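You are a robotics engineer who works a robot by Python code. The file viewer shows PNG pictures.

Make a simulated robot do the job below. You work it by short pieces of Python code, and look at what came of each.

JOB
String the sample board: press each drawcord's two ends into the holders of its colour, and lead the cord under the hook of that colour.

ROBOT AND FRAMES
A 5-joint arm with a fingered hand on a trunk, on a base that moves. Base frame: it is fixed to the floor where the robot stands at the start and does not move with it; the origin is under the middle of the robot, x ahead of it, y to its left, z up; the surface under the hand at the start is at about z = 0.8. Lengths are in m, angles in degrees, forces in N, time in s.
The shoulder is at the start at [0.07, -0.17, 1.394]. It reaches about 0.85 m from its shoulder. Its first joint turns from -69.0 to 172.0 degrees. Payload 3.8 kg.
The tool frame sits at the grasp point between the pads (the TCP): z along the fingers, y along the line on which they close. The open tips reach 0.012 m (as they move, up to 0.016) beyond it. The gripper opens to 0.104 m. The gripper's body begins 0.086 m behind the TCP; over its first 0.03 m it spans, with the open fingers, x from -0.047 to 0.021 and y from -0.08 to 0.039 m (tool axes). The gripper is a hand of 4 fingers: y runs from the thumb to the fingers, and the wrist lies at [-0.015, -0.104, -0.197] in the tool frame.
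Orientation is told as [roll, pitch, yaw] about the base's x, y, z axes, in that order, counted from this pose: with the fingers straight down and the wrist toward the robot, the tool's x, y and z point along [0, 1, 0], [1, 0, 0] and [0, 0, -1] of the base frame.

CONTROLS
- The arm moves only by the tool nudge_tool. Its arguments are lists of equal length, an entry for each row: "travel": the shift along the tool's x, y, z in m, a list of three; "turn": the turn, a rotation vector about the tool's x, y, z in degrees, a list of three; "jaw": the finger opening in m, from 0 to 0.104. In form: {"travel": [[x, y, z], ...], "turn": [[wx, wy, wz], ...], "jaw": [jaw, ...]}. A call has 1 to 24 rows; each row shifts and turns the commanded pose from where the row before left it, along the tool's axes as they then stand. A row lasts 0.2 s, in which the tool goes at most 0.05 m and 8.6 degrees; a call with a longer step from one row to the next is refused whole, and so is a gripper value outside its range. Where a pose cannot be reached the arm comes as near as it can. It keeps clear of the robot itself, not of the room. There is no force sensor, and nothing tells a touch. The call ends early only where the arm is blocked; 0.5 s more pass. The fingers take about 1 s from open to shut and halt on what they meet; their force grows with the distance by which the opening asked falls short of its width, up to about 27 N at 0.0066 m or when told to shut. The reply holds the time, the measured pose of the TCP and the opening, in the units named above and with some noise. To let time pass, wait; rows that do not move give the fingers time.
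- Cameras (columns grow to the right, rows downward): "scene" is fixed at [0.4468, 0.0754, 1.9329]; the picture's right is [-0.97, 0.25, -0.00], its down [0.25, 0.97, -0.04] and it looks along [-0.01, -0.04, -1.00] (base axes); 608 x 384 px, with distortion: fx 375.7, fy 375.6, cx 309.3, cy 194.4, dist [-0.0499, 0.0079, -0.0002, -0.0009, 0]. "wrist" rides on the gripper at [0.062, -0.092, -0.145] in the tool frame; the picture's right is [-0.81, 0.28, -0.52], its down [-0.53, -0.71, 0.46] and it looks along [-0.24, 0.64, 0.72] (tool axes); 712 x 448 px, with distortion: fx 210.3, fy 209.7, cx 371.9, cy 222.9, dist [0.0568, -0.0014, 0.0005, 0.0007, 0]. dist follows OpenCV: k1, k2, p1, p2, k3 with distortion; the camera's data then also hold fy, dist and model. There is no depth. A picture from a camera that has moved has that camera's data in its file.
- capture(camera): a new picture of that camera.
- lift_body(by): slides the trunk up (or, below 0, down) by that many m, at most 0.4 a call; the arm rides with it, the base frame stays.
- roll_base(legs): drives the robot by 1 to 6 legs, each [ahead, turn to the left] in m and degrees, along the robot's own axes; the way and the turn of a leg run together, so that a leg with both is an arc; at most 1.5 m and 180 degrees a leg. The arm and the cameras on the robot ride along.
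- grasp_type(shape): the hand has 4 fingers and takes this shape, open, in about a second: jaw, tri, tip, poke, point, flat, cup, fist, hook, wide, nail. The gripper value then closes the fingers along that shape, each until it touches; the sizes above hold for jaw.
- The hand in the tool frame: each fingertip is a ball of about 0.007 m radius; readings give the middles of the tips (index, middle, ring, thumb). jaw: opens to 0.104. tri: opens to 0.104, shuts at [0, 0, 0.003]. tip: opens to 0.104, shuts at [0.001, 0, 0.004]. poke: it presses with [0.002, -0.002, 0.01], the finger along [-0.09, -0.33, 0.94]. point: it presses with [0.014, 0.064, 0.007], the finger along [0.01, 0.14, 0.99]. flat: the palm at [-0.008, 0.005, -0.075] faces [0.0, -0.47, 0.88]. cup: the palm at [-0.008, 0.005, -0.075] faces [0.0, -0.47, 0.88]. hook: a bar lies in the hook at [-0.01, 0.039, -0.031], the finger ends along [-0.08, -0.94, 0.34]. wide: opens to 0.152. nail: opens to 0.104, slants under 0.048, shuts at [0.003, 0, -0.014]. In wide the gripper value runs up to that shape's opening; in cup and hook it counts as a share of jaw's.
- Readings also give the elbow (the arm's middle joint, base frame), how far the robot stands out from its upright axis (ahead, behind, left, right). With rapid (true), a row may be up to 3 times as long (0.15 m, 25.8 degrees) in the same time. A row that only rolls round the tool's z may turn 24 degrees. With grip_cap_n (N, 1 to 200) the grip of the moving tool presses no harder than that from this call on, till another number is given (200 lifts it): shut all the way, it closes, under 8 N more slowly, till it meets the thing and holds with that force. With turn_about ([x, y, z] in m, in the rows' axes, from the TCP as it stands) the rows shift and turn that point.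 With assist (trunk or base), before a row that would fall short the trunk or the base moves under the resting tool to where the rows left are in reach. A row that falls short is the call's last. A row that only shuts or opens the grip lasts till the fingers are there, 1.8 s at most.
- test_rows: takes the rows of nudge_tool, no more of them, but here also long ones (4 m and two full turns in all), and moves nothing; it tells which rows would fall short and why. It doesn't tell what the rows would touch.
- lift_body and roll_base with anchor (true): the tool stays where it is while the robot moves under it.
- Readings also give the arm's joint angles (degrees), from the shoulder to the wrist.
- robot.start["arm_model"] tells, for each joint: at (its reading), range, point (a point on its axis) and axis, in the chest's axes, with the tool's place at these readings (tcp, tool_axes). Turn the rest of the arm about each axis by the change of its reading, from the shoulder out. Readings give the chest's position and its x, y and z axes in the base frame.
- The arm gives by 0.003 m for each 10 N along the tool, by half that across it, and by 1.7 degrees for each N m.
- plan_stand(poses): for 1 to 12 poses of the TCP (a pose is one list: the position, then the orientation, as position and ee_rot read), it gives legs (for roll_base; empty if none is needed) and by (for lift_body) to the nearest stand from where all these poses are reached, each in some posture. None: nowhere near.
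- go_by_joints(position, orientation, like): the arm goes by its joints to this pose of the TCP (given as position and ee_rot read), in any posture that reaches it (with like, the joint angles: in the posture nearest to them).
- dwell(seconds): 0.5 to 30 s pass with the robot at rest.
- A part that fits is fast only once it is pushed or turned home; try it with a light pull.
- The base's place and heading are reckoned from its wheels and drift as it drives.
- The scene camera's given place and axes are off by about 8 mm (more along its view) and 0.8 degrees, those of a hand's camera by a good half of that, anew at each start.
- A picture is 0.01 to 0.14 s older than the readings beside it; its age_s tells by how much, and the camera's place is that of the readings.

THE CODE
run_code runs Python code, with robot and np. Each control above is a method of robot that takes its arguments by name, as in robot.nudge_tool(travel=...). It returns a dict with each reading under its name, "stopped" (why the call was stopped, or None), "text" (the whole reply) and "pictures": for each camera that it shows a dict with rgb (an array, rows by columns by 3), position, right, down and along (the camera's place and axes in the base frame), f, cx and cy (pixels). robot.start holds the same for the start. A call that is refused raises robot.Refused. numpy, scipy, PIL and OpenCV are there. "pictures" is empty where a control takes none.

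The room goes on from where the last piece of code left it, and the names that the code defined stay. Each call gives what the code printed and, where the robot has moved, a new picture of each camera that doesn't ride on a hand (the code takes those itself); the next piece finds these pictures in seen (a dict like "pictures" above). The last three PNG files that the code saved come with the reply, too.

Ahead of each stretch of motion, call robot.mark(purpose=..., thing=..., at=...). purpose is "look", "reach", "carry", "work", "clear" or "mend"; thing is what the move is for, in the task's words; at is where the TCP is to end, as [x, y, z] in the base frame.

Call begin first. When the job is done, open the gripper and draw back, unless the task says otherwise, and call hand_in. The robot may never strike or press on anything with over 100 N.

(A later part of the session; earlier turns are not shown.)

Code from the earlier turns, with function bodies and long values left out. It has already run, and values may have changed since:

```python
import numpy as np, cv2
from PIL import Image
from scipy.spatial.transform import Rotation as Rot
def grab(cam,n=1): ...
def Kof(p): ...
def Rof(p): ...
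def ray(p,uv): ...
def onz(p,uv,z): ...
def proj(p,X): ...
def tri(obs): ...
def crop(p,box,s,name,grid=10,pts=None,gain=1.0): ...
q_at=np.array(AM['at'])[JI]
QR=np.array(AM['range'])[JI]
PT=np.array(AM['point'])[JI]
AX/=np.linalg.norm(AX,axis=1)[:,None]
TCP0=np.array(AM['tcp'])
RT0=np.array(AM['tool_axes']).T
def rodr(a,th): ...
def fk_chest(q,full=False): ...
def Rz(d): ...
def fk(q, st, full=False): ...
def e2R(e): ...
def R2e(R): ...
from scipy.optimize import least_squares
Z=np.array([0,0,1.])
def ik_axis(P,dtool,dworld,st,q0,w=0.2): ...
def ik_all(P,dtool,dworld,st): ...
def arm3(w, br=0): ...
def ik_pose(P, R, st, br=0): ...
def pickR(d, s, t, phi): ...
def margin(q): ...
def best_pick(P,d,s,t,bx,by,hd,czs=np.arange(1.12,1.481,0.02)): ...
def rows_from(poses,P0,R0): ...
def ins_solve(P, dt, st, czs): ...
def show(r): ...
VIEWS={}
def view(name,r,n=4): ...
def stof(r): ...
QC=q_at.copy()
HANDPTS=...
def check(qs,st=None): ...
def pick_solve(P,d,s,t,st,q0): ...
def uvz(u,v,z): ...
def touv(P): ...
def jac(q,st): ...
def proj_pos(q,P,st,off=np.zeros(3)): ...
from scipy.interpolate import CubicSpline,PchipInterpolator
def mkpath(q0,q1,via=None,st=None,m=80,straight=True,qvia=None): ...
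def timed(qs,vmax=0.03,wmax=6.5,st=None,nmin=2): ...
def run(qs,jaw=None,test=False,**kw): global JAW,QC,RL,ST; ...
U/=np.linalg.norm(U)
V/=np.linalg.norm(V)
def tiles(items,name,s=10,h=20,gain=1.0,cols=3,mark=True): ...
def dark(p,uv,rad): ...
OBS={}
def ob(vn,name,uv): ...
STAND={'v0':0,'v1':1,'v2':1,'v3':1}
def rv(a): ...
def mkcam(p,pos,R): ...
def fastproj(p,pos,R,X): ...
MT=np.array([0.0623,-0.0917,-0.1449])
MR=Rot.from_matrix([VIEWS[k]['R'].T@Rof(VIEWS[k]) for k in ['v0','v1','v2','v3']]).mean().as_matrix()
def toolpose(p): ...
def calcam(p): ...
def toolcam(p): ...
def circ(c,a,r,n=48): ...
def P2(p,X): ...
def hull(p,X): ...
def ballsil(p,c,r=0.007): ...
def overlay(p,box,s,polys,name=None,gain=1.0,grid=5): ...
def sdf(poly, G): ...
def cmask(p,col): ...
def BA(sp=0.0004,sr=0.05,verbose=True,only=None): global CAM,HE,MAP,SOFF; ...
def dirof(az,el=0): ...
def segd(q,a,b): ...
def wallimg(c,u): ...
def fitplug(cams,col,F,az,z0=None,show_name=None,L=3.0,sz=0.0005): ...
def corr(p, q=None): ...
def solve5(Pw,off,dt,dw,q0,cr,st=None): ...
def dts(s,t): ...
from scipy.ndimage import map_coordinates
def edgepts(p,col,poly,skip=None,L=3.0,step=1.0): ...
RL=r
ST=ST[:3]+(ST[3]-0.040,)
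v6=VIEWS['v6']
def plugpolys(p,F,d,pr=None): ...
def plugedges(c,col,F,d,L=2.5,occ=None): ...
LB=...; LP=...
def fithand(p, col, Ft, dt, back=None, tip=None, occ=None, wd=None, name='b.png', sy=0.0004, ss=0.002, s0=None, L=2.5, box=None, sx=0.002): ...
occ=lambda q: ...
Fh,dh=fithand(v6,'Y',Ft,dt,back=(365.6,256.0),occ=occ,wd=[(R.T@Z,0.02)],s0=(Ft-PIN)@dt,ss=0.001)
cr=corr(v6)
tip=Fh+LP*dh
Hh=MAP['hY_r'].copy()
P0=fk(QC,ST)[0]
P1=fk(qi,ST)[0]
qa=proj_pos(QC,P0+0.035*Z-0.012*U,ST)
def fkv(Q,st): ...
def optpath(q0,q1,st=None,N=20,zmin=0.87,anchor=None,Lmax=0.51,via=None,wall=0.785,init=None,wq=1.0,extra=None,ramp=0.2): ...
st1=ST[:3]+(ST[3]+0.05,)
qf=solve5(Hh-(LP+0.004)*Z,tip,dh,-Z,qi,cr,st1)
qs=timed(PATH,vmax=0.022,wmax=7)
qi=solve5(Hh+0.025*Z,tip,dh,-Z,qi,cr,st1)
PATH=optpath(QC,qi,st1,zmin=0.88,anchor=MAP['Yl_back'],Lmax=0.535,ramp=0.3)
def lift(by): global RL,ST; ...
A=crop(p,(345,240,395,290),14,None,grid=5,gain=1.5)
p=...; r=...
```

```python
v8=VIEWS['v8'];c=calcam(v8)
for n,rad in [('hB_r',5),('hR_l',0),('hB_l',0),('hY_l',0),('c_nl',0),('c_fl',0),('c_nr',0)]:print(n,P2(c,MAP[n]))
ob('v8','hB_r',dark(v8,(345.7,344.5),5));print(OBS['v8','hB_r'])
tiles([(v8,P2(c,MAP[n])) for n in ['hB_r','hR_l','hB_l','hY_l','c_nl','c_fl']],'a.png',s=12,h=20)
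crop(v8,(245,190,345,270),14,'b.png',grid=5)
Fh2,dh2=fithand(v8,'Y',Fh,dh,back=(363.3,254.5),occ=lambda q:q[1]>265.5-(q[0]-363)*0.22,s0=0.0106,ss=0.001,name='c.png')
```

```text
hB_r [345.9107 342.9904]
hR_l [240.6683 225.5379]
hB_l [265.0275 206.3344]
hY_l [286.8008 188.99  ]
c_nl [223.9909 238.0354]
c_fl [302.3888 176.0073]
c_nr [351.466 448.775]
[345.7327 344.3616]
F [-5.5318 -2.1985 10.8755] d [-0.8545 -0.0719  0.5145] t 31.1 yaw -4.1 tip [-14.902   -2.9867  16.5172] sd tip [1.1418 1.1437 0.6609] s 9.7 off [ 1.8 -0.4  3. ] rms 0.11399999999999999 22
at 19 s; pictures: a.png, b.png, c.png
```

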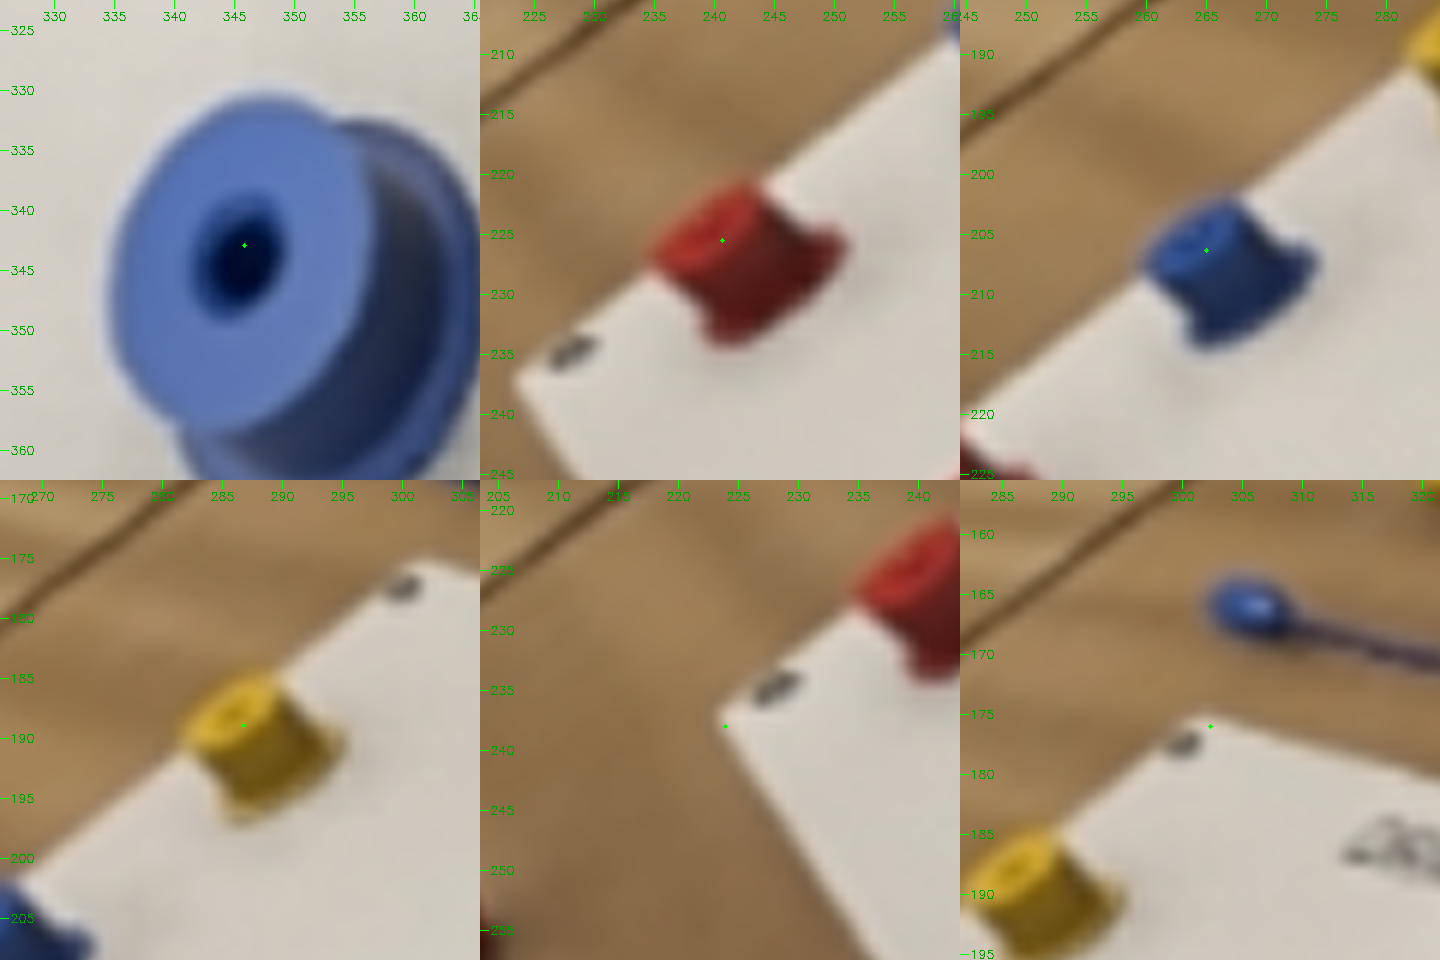

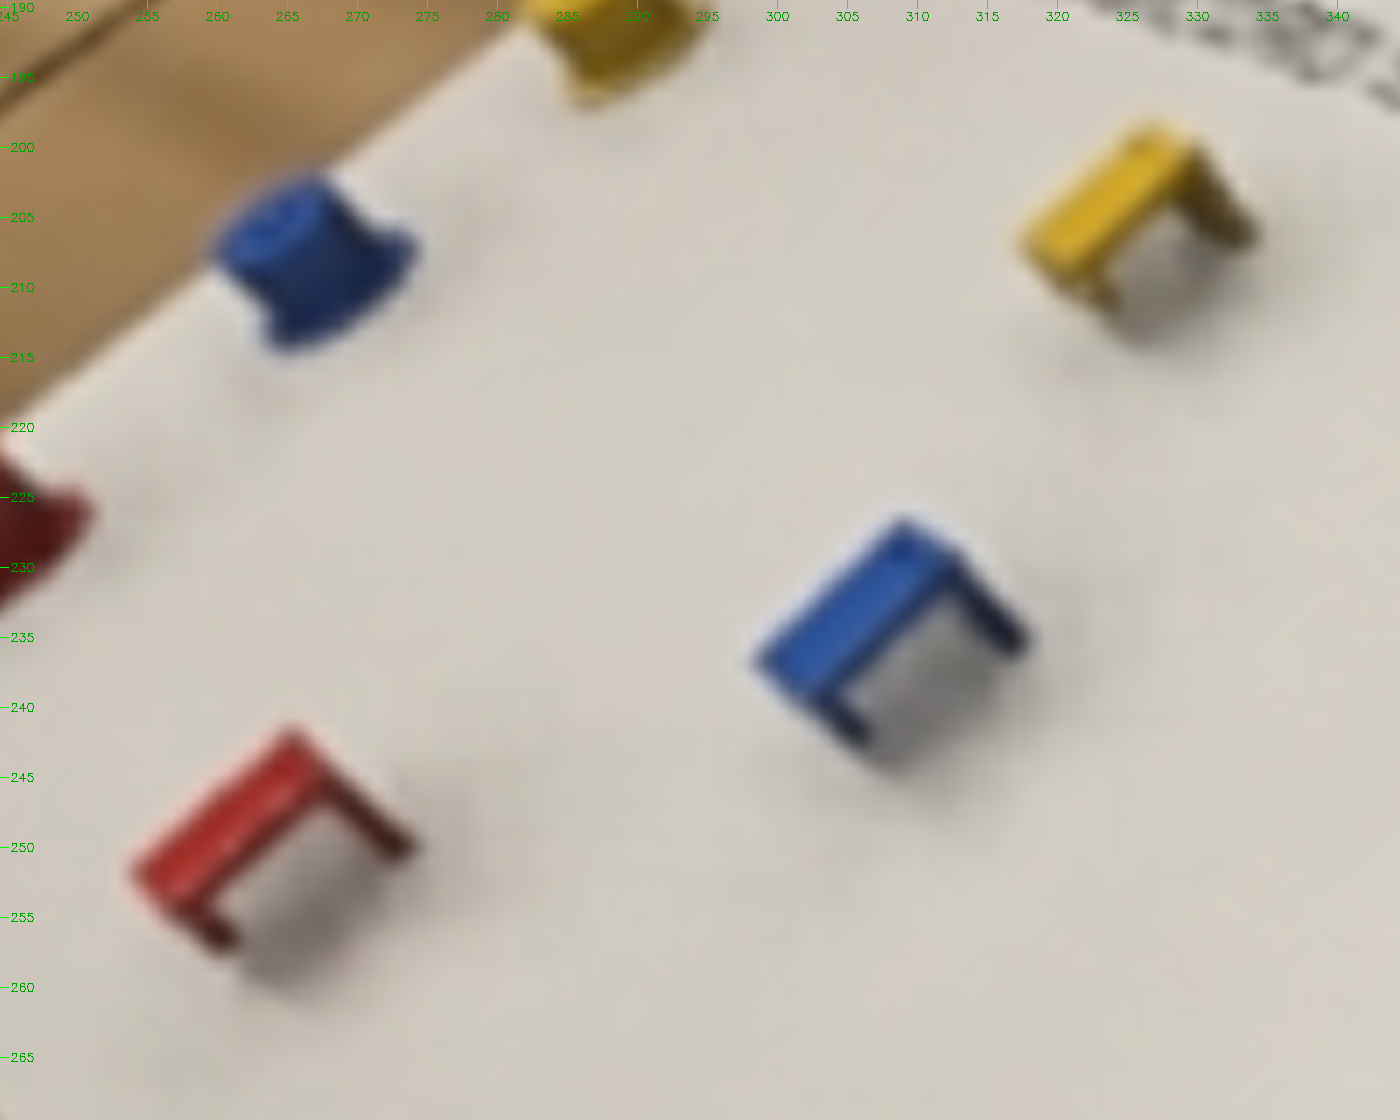

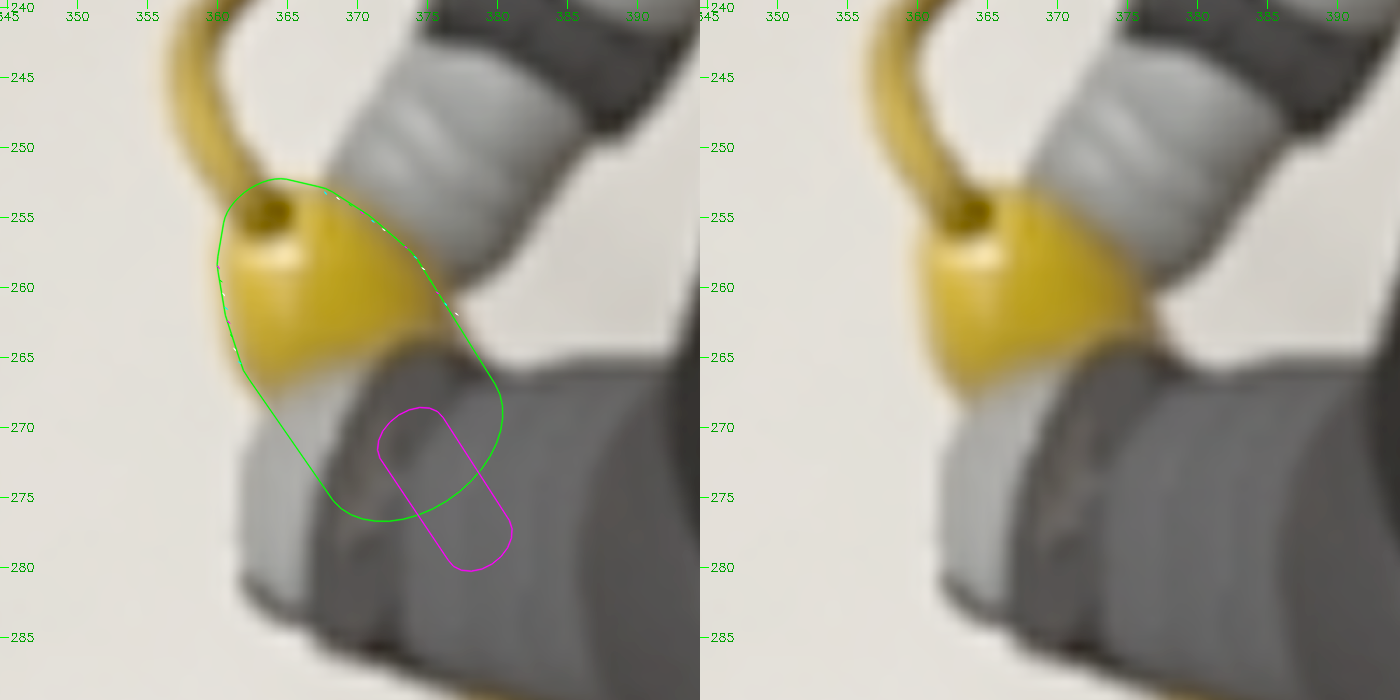

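```python
def gradedges(p,Q,N,L=2.0,thr=4):
    I=p['f32'];a=np.arange(-L,L+.01,0.25);out=[];idx=[]
    for k,(q,n) in enumerate(zip(Q,N)):
        G=q+a[:,None]*n
        if G.min()<1 or G[:,0].max()>I.shape[1]-2 or G[:,1].max()>I.shape[0]-2: continue
        C=np.stack([map_coordinates(I[...,c],[G[:,1],G[:,0]],order=1) for c in range(3)],1)
        g=np.linalg.norm(np.diff(C,axis=0),axis=1)*4;g=np.convolve(g,np.ones(3)/3,'same');i=g.argmax()
        if g[i]<thr or i<1 or i>len(g)-2:continue
        ww=np.clip(g-0.6*g[i],0,None);out.append(q+n*((a[:-1]+0.125)@ww/ww.sum()));idx.append(k)
    return np.array(out),np.array(idx)
def rim(c,H,rad=None,occ=None,L=2.0,r0=0.011):
    x=np.r_[H[:2],rad or r0]
    for it in range(4):
        Q=P2(c,circ(np.r_[x[:2],H[2]],Z,x[2],72));T=np.roll(Q,-1,0)-np.roll(Q,1,0);N=np.stack([T[:,1],-T[:,0]],1);N/=np.linalg.norm(N,axis=1)[:,None]
        m=np.array([occ is None or not occ(q) for q in Q]);E,idx=gradedges(c,Q[m],N[m],L)
        def f(x):
            Q=P2(c,circ(np.r_[x[:2],H[2]],Z,x[2],72));return np.r_[sdf(Q,E)/0.3,(x[2]-(rad or r0))/(0.0001 if rad else 0.01)]
        s=least_squares(f,x,x_scale=0.001,loss='soft_l1');x=s.x
    return P2(c,np.r_[x[:2],H[2]]),x,np.std(s.fun[:-1])*0.3,len(E)
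CAM['v8']=calcam(v8)
for (vn,n) in list(OBS):
    if n[0]=='h' and vn!='s':
        uv,x,e,k=rim(CAM[vn],MAP[n]);print(vn,n,(uv-OBS[vn,n]).round(2),round(x[2]*1000,2),round(e,2),k);OBS[vn,n]=uv
ob('v8','hR_l',(239.6,224.6));ob('v8','hB_l',(264.1,205.4));ob('v8','hY_l',(285.8,188.0));ob('v8','c_nl',(223.2,236.9));ob('v8','c_fl',(301.7,175.0))
BA(only='hc')
S8=grab('scene',6);cs=mkcam(S8,CAM['s']['position'],Rof(CAM['s']))
P,R=toolpose(v8)
box=(240,110,285,145)
Image.fromarray(np.hstack([overlay(cs,box,16,plugpolys(cs,P+R@Fh2,R@dh2)+[ballsil(cs,P+R@np.array(v8['r']['fingertips'][j])) for j in (0,3)]),crop(cs,box,16,None,grid=5)])).save('a.png')
print(P2(cs,P+R@(Fh2-LB*dh2)))
```

```text
v0 hR_r [ 0.04 -0.22] 10.91 0.41 72
v0 hY_r [-0.05 -0.05] 10.91 0.32 72
v0 hB_r [ 0.07 -0.18] 10.92 0.44 72
v0 hY_l [-0.39 -0.34] 10.85 0.33 72
v0 hB_l [-0.45 -0.66] 10.93 0.37 72
v1 hR_l [0.08 0.06] 11.2 0.53 72
v1 hB_l [0.03 0.05] 11.0 0.44 72
v1 hY_l [ 0.   -0.14] 10.84 0.27 72
v2 hB_l [ 0.2  -0.46] 11.0 0.14 72
v2 hY_l [ 0.17 -0.23] 10.89 0.18 72
v2 hR_r [0.3  0.03] 10.84 0.17 72
v2 hY_r [ 0.28 -0.02] 10.99 0.23 61
v8 hB_r [-0.25 -0.53] 11.05 0.32 72
cost 54.05588711417912 104
he [-0.3575  0.05    0.3402] [-2.5174 -0.7853 -1.6324] sd [0.0729 0.118  0.0988] [0.4832 0.4354 0.4822]
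sc [-0.6856  0.561   0.6314] [-5.9739 -2.9701 29.0304]
so {0: array([-0.0007, -0.0026, -0.0031]), 1: array([0., 0., 0.])} z [0.8299 0.8139]
v0 [ 0.04 -0.    0.03] [ 0.19 -0.16 -0.27]
v1 [-0.03  0.02  0.  ] [0.16 0.2  0.1 ]
v2 [ 0.04 -0.04  0.01] [-0.29 -0.15 -0.28]
v3 [-0.02 -0.01 -0.01] [-0.04  0.22  0.02]
v4 [-0.  0. -0.] [-0.   -0.02 -0.02]
v5 [-0.    0.01 -0.  ] [0.14 0.06 0.  ]
v8 [-0.04  0.04 -0.03] [ 0.2  -0.02  0.42]
c_fl [0.6594 0.3787 0.8138] []
c_fr [ 0.657  -0.0917  0.8139] [('s', [0.1, 0.4])]
c_nl [0.4292 0.3788 0.8139] []
c_nr [ 0.428  -0.0919  0.8139] []
hB_l [0.5342 0.3341 0.8299] []
hB_r [ 0.4703 -0.0478  0.8299] []
hR_l [0.472 0.334 0.83 ] []
hR_r [ 0.5952 -0.0473  0.8299] []
hY_l [0.5962 0.3339 0.83  ] []
hY_r [ 0.533  -0.0472  0.8299] []
[262.2087 126.7773]
at 19 s; pictures: a.png
```

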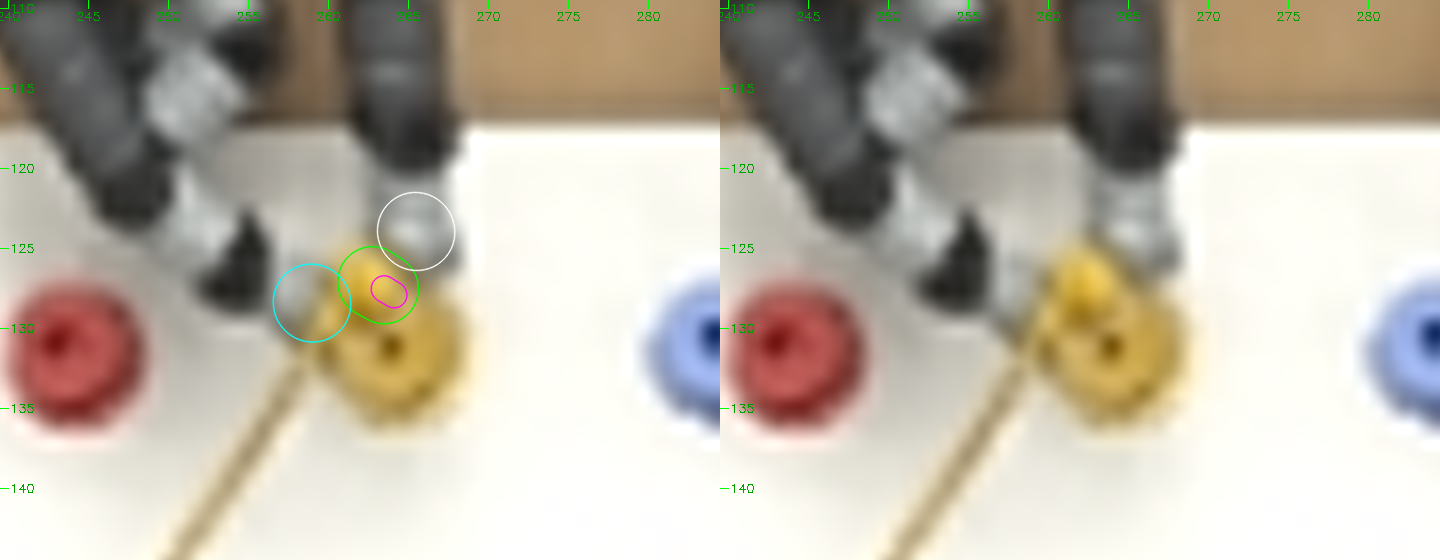

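```python
Fh2,dh2=fithand(v8,'Y',Fh,dh,back=(363.3,254.5),occ=lambda q:q[1]>265.5-(q[0]-363)*0.22,s0=0.0106,ss=0.001,name='c.png')
def corr2(vn):
    # tool pose from the adjusted camera pose
    c=CAM[vn];Rc=Rof(c)@rv(HE[:3]).T;pos=c['position']-Rc@HE[3:];R=Rc@MR.T;P=pos-R@MT
    Pf,Rf=fk(QC,ST);return P-Pf,R@Rf.T
cr=corr2('v8');print(touv(cr[0]),touv(corr(v8)[0]))
def line5(A,B,off,dt,cr,n,q0=None,dw=-Z):
    q=QC if q0 is None else q0;o=[]
    for i in range(1,n+1):
        q=solve5(A+(B-A)*i/n,off,dt,dw,q,cr);o.append(q)
    return o
tip=Fh2+LP*dh2;Hh=MAP['hY_r'].copy()
q=solve5(Hh+0.0025*Z,tip,dh2,-Z,QC,cr);print(q,QC)
robot.mark(purpose='carry',thing='yellow drawcord end',at=fk(q,ST)[0].tolist())
r=run(timed(mkpath(QC,q,m=12),vmax=0.008,wmax=3));p=view('v9',r);STAND['v9']=1
Fh3,dh3=fithand(p,'Y',Fh2,dh2,occ=lambda q:q[1]>265.5-(q[0]-363)*0.22,s0=0.0106,ss=0.001,name='c.png')
c=calcam(p);P,R=toolpose(p);print(touv(P+R@(Fh3+LP*dh3)-Hh)*1000,touv(R@dh3))
overlay(c,(320,230,420,350),10,[P2(c,circ(MAP[n],Z,0.011)) for n in ['hY_r','hB_r']]+[P2(c,circ(MAP['hY_r']-0.014*Z,Z,0.0135))],'a.png')
```

```text
F [-5.9488 -2.2377 10.8202] d [-0.8534 -0.0734  0.5161] t 31.2 yaw -4.2 tip [-15.3067  -3.0427  16.4798] sd tip [1.1449 1.1619 0.6463] s 10.0 off [ 1.7 -0.4  2.8] rms 0.108 22
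[-0.0009  0.002  -0.0001] [-0.0012  0.002   0.0004]
[-30.4876  40.4346  31.3999  70.1026 103.4485] [-41.5089  47.715   47.9952  60.2017 107.4281]
t 20.8 pos [0.5073, -0.1855, 0.8544] rot [58.8, -4.0, 5.9] w 0.0086 stopped None
  q [-31.0, 40.6, 0.0, 32.2, 0.0, 69.5, 103.6] base [0.0417, 0.0451, 45.2] chest [0.0422, 0.0398, 1.4037] [0.7061, 0.7081, 0.0] tips [0.0018, 0.0103, 0.004] [0.001, -0.0118, 0.0028]
  dq [-0.5  0.2  0.8 -0.6  0.2] dP uvz mm [0.3 2.6 0.1] dR [-0.1  0.3  0.1]
F [-5.8888 -1.589  11.5217] d [-0.8488 -0.0509  0.5263] t 31.8 yaw -2.9 tip [-15.1967  -2.1467  17.2925] sd tip [1.5302 1.5834 0.5866] s 10.5 off [ 1.6 -0.3  2.6] rms 0.132 22
[0.695  1.1735 2.6622] [ 0.0135  0.0155 -0.9998]
at 21 s; pictures: scene, c.png, a.png
```

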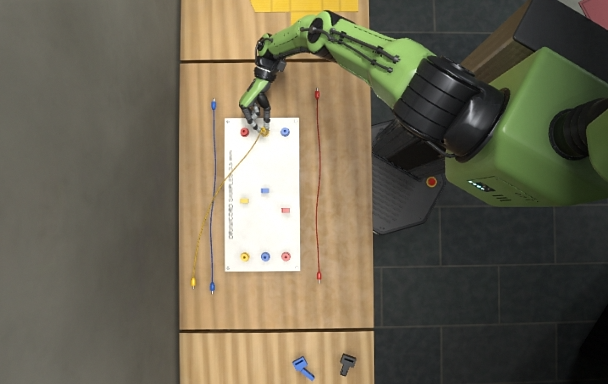

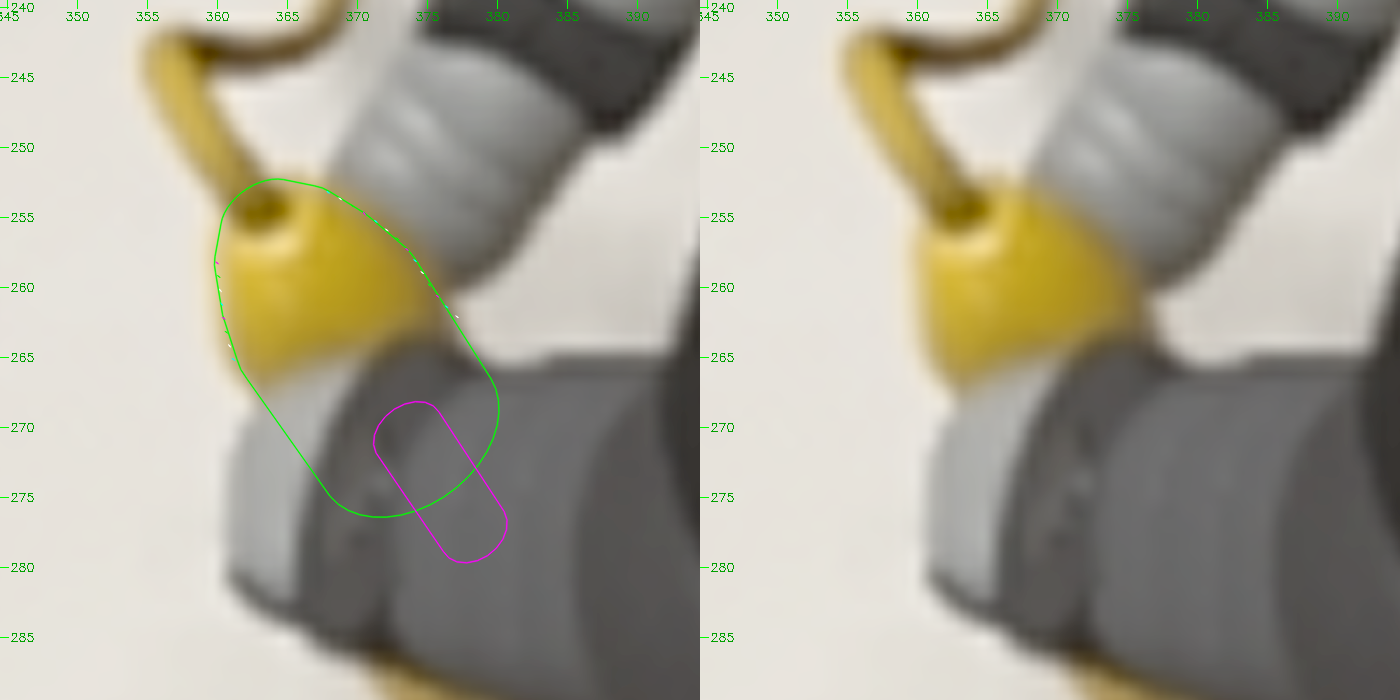

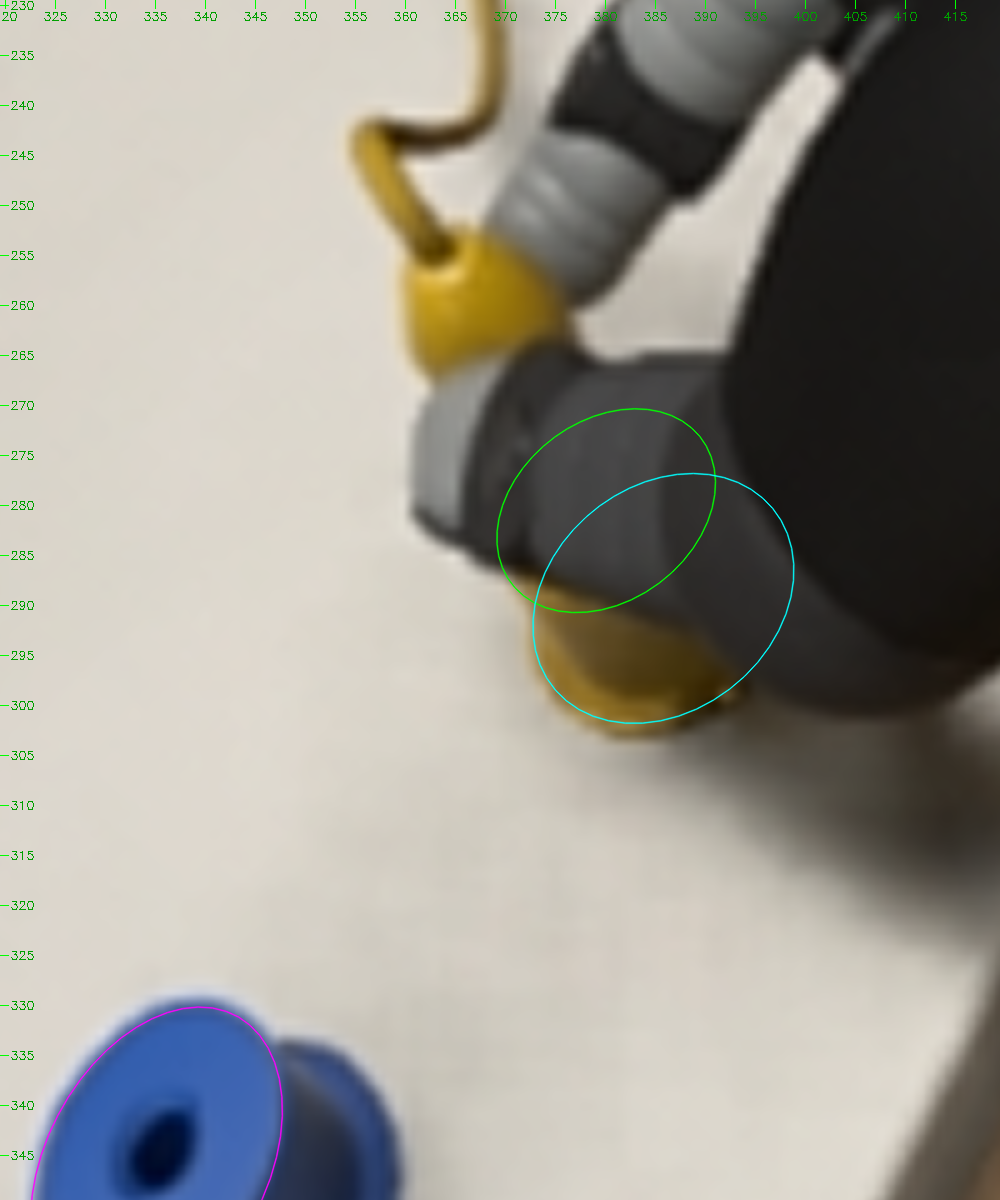

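```python
def addview(vn,names,occ=None,L=2.0):
    c=calcam(VIEWS[vn]);s=SOFF.get(STAND[vn],np.zeros(3));B=rv([0,0,s[2]]);c=mkcam(c,B@c['position']+[s[0],s[1],0],B@Rof(c))
    for n in names:
        uv,x,e,k=rim(c,MAP[n],rad=0.011,occ=occ,L=L);print(vn,n,uv.round(1),(uv-P2(c,MAP[n])).round(2),round(e,2),k);ob(vn,n,uv)
addview('v9',['hB_r','hR_l','hB_l','hY_l'])
BA(only='h')
v9=VIEWS['v9']
Fh3,dh3=fithand(v9,'Y',Fh2,dh2,back=(363.0,254.3),occ=lambda q:q[1]>265.5-(q[0]-363)*0.22,s0=0.0106,ss=0.001,name='c.png')
def toolnow(vn):
    c=CAM[vn];Rc=Rof(c)@rv(HE[:3]).T;pos=c['position']-Rc@HE[3:];R=Rc@MR.T;return pos-R@MT,R
P,R=toolnow('v9');print(touv(P+R@(Fh3+LP*dh3)-MAP['hY_r'])*1000,touv(R@dh3))
cr=corr2('v9');tip=Fh3+LP*dh3
for z in (-0.003,-0.008,-0.013): print(solve5(MAP['hY_r']+z*Z,tip,dh3,-Z,QC,cr))
S9=grab('scene',6);cs=mkcam(S9,CAM['s']['position'],Rof(CAM['s']))
Image.fromarray(np.hstack([overlay(cs,box,16,plugpolys(cs,P+R@Fh3,R@dh3)+[ballsil(cs,P+R@np.array(v9['r']['fingertips'][j])) for j in (0,3)]),crop(cs,box,16,None,grid=5)])).save('a.png')
```

```text
v9 hB_r [335.2 344. ] [ 0.12 -1.1 ] 0.24 72
v9 hR_l [224.7 245.3] [-0.14 -0.22] 0.5 72
v9 hB_l [252.  224.3] [ 0.13 -0.48] 0.44 72
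v9 hY_l [275.6 205.9] [ 0.43 -0.92] 0.55 72
cost 61.803187490281346 112
he [-0.3881  0.052   0.3475] [-2.4675 -0.7534 -1.4494] sd [0.0669 0.1088 0.0976] [0.4639 0.432  0.4592]
sc [-0.7027  0.5366  0.6489] [-6.3164 -3.4121 28.281 ]
so {0: array([-0.0004, -0.0024, -0.0031]), 1: array([0., 0., 0.])} z [0.83   0.8139]
v0 [ 0.05 -0.    0.03] [ 0.21 -0.18 -0.3 ]
v1 [-0.03  0.03  0.  ] [0.23 0.22 0.07]
v2 [ 0.04 -0.04  0.01] [-0.25 -0.16 -0.19]
v3 [-0.02 -0.01 -0.  ] [-0.05  0.2   0.02]
v4 [-0.  0. -0.] [-0.01 -0.01 -0.05]
v5 [-0.    0.01 -0.  ] [0.16 0.06 0.  ]
v8 [-0.02  0.04 -0.02] [ 0.23 -0.2   0.45]
v9 [-0.03 -0.01 -0.01] [-0.06  0.32 -0.04]
hB_l [0.5345 0.3338 0.83  ] []
hB_r [ 0.4705 -0.0477  0.83  ] []
hR_l [0.4721 0.3337 0.83  ] []
hR_r [ 0.5952 -0.0474  0.83  ] []
hY_l [0.5965 0.3336 0.8301] [('v9', [-0.3, 0.4])]
hY_r [ 0.5331 -0.0473  0.83  ] []
F [-6.1414 -2.0309 11.3941] d [-0.8599 -0.0909  0.5024] t 30.3 yaw -5.2 tip [-15.5706  -3.0278  16.9029] sd tip [1.1577 1.1759 0.5642] s 10.6 off [ 1.6 -0.3  2.7] rms 0.15 24
[-0.4099  0.3765  2.1545] [-0.0152 -0.0234 -0.9996]
[-26.9798  38.7141  25.3224  73.58   102.5837]
[-25.6111  37.9193  23.1102  74.0264 102.3493]
[-24.0949  37.1123  20.6035  74.606  102.1037]
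at 21 s; pictures: c.png, a.png
```

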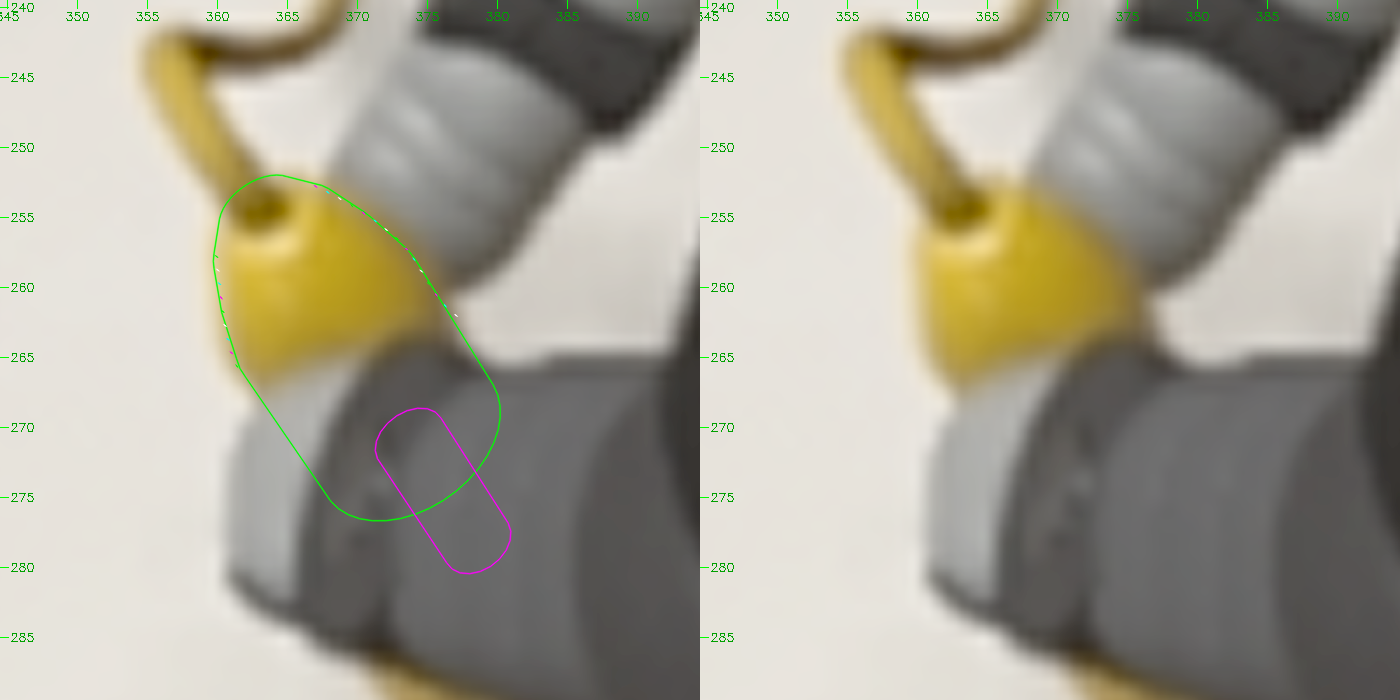

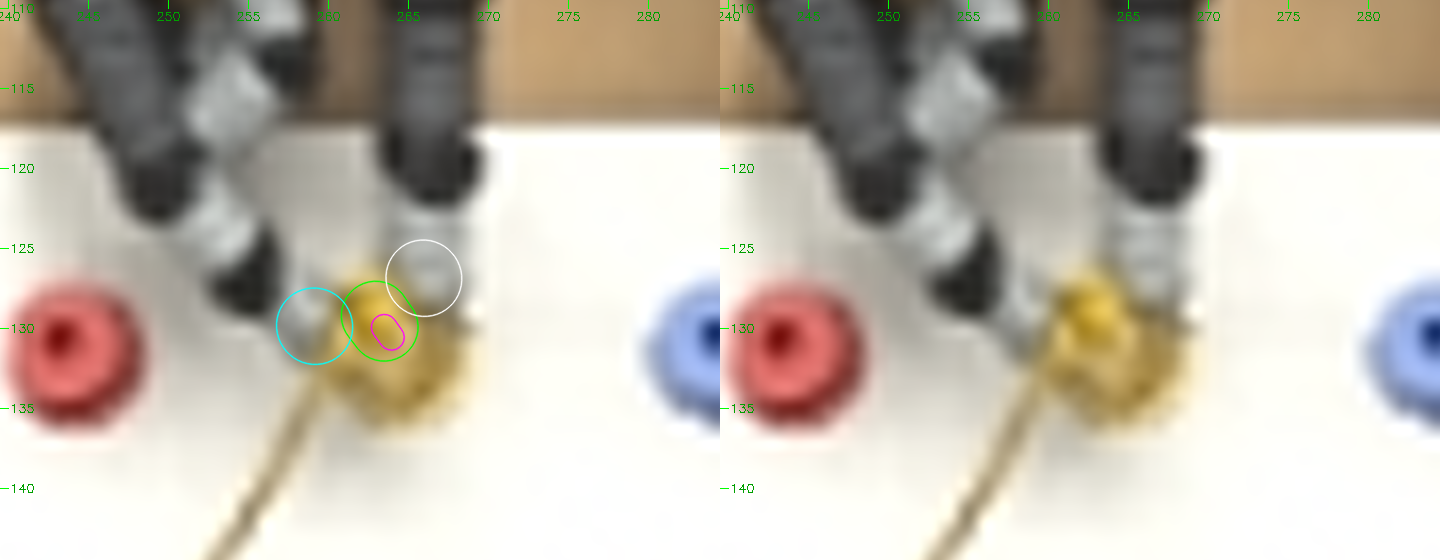

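```python
robot.mark(purpose='work',thing='yellow drawcord end',at=(P-0.014*Z).tolist())
r=lift(-0.007);p=view('v10',r);STAND['v10']=1
P1,R1=toolpose(p);P0,R0=toolpose(v9);print('moved',touv(P1-P0)*1000,np.degrees(Rot.from_matrix(R1@R0.T).as_rotvec()))
Fh4,dh4=fithand(p,'Y',Fh3,dh3,occ=lambda q:q[1]>265.5-(q[0]-363)*0.22,s0=0.0106,ss=0.002,name='c.png')
Image.fromarray(np.hstack([crop(v9,(345,235,405,310),12,None,grid=5,gain=1.3),crop(p,(345,235,405,310),12,None,grid=5,gain=1.3)])).save('c.png')
```

```text
t 21.5 pos [0.5082, -0.1868, 0.8502] rot [59.3, -4.4, 5.9] w 0.0093 stopped None
  q [-30.5, 40.7, 0.0, 31.2, 0.0, 70.7, 103.8] base [0.0417, 0.0451, 45.2] chest [0.0405, 0.041, 1.3976] [0.7062, 0.708, 0.0005] tips [0.0022, 0.0088, 0.0028] [0.0056, -0.0111, 0.0021]
moved [ 0.7875 -0.1941 -5.4327] [ 0.4139 -0.2097 -0.0392]
F [-1.421  -1.9209 11.0678] d [-0.8412 -0.0976  0.5318] t 32.3 yaw -5.6 tip [-10.6454  -2.9913  16.9   ] sd tip [1.4863 1.5584 0.6567] s 9.1 off [2.4 0.1 3.8] rms 0.132 26
at 22 s; pictures: scene, c.png
```

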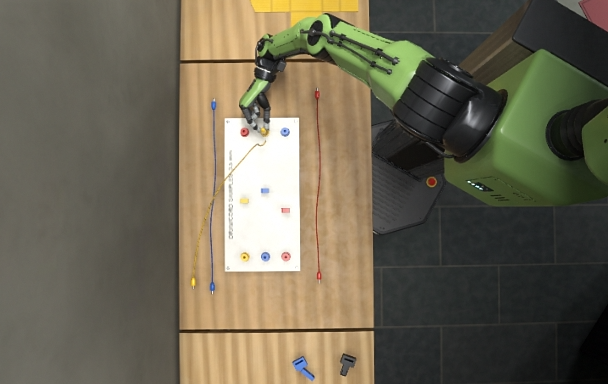

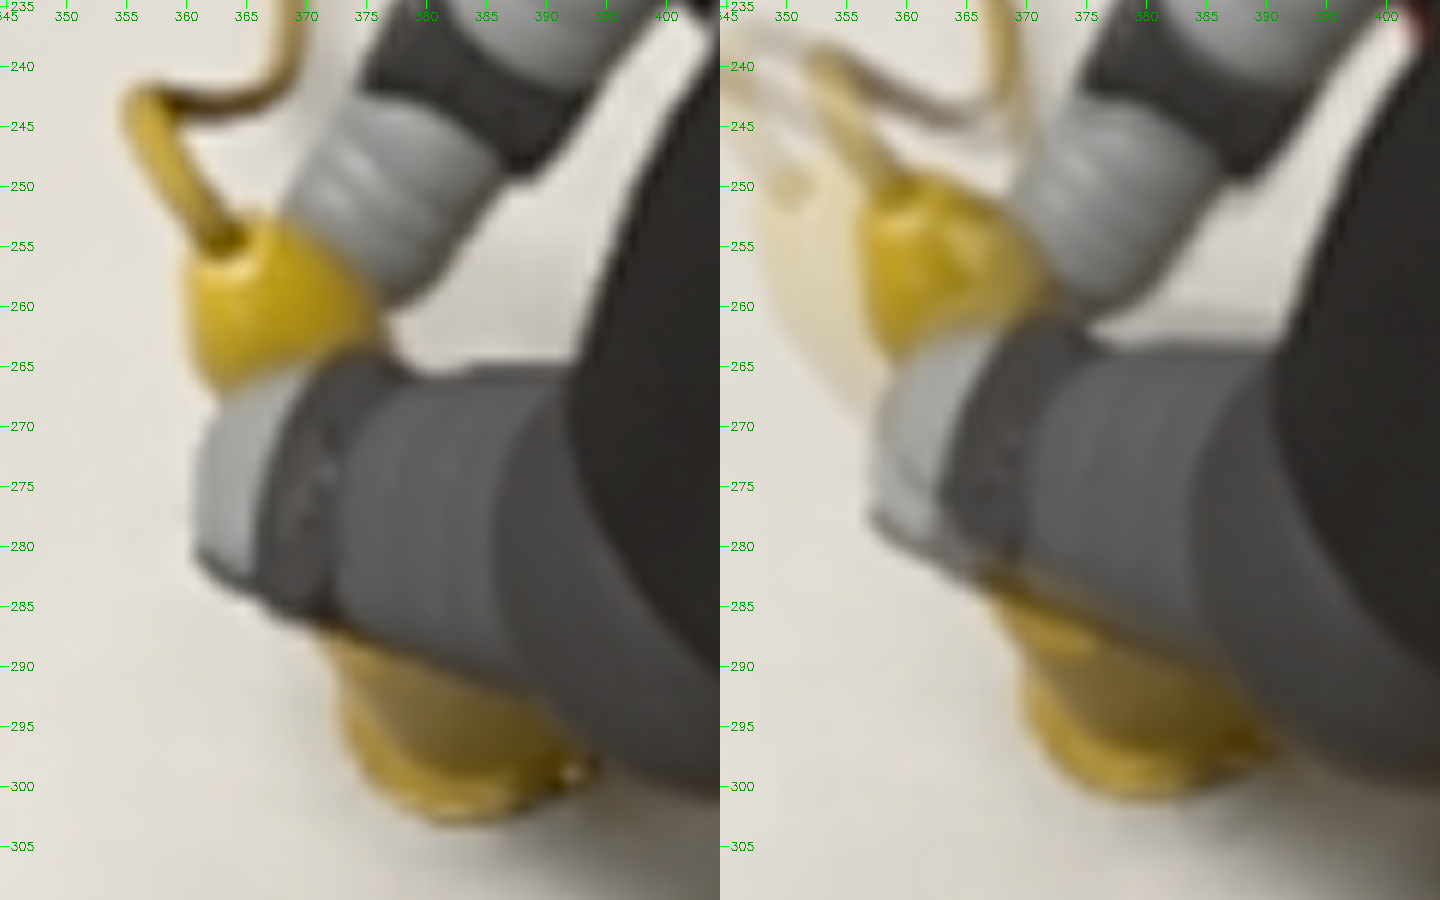

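```python
p=view('v11',RL,n=2);STAND['v11']=1
crop(p,(280,190,420,330),8,'a.png',gain=1.2)
S=grab('scene',3);crop(S,(225,105,305,175),14,'b.png',grid=5)
```

```text
at 23 s; pictures: a.png, b.png
```

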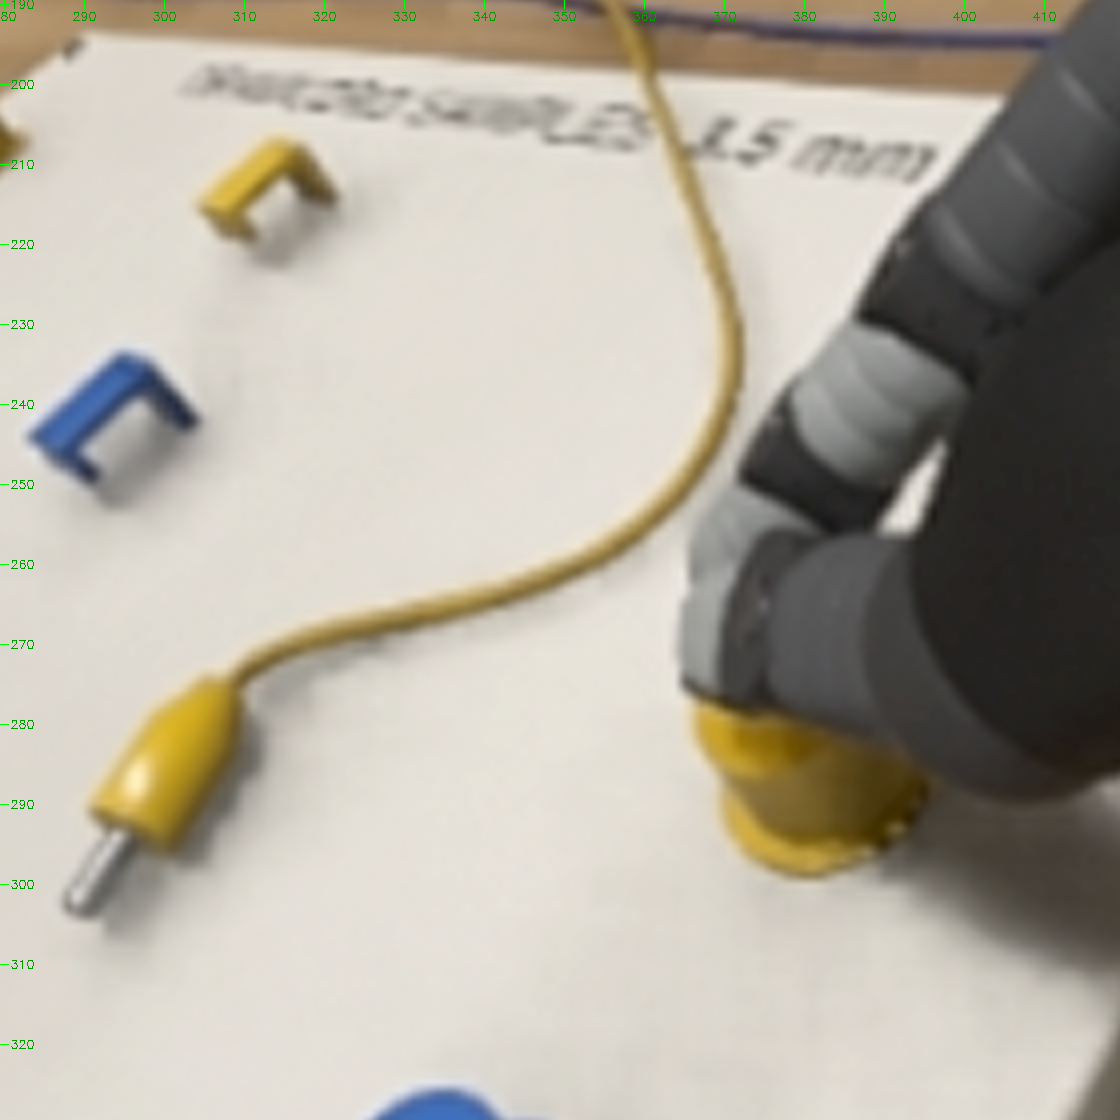

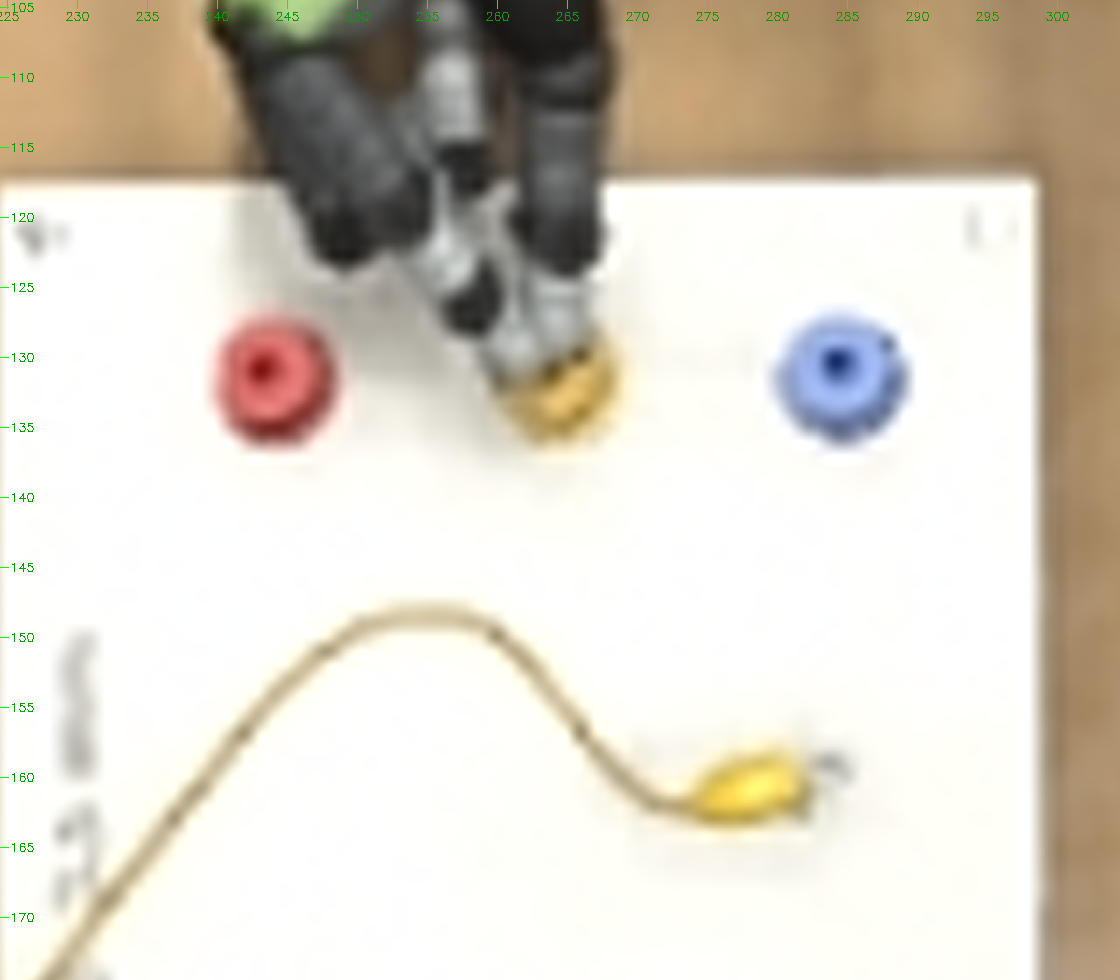

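```python
v11=view('v11',RL,n=4);S11=grab('scene',6);cs=mkcam(S11,CAM['s']['position'],Rof(CAM['s']))
addview('v11',['hB_r','hR_l','hB_l','hY_l']);BA(verbose=False)
c=CAM['v11']
b=onz(c,(307.8,276.0),0.8204);f_=onz(c,(296,292.7),0.8204);t_=onz(c,(289.6,302.8),0.8204)
print(touv(b),touv(f_),touv(t_),np.linalg.norm(b-f_),np.linalg.norm(f_-t_))
d=(t_-b)/np.linalg.norm(t_-b)
A=overlay(c,(278,266,322,310),16,plugpolys(c,f_,d));B=crop(c,(278,266,322,310),16,None,grid=5)
Image.fromarray(np.hstack([A,B])).save('a.png')
A=overlay(cs,(265,150,295,172),22,plugpolys(cs,f_,d));B=crop(cs,(265,150,295,172),22,None,grid=5)
Image.fromarray(np.hstack([A,B])).save('b.png')
c=CAM['v2'];H=MAP['hB_l']
overlay(c,(45,10,115,70),16,[P2(c,circ(H,Z,0.011)),P2(c,circ(H,Z,0.0042)),P2(c,circ(H-0.0012*Z,Z,0.003))],'c.png',gain=1.5)
```

```text
v11 hB_r [330.5 340.3] [-0.07 -1.91] 0.16 72
v11 hR_l [222.6 244. ] [ 0.28 -0.44] 0.51 72
v11 hB_l [250. 223.] [ 0.16 -0.52] 0.53 72
v11 hY_l [273.8 204.9] [ 0.31 -0.55] 0.6 72
[0.5035 0.0485 0.8204] [0.4822 0.0432 0.8204] [0.4709 0.0393 0.8204] 0.02201123010859577 0.011916357043282217
at 23 s; pictures: a.png, b.png, c.png
```

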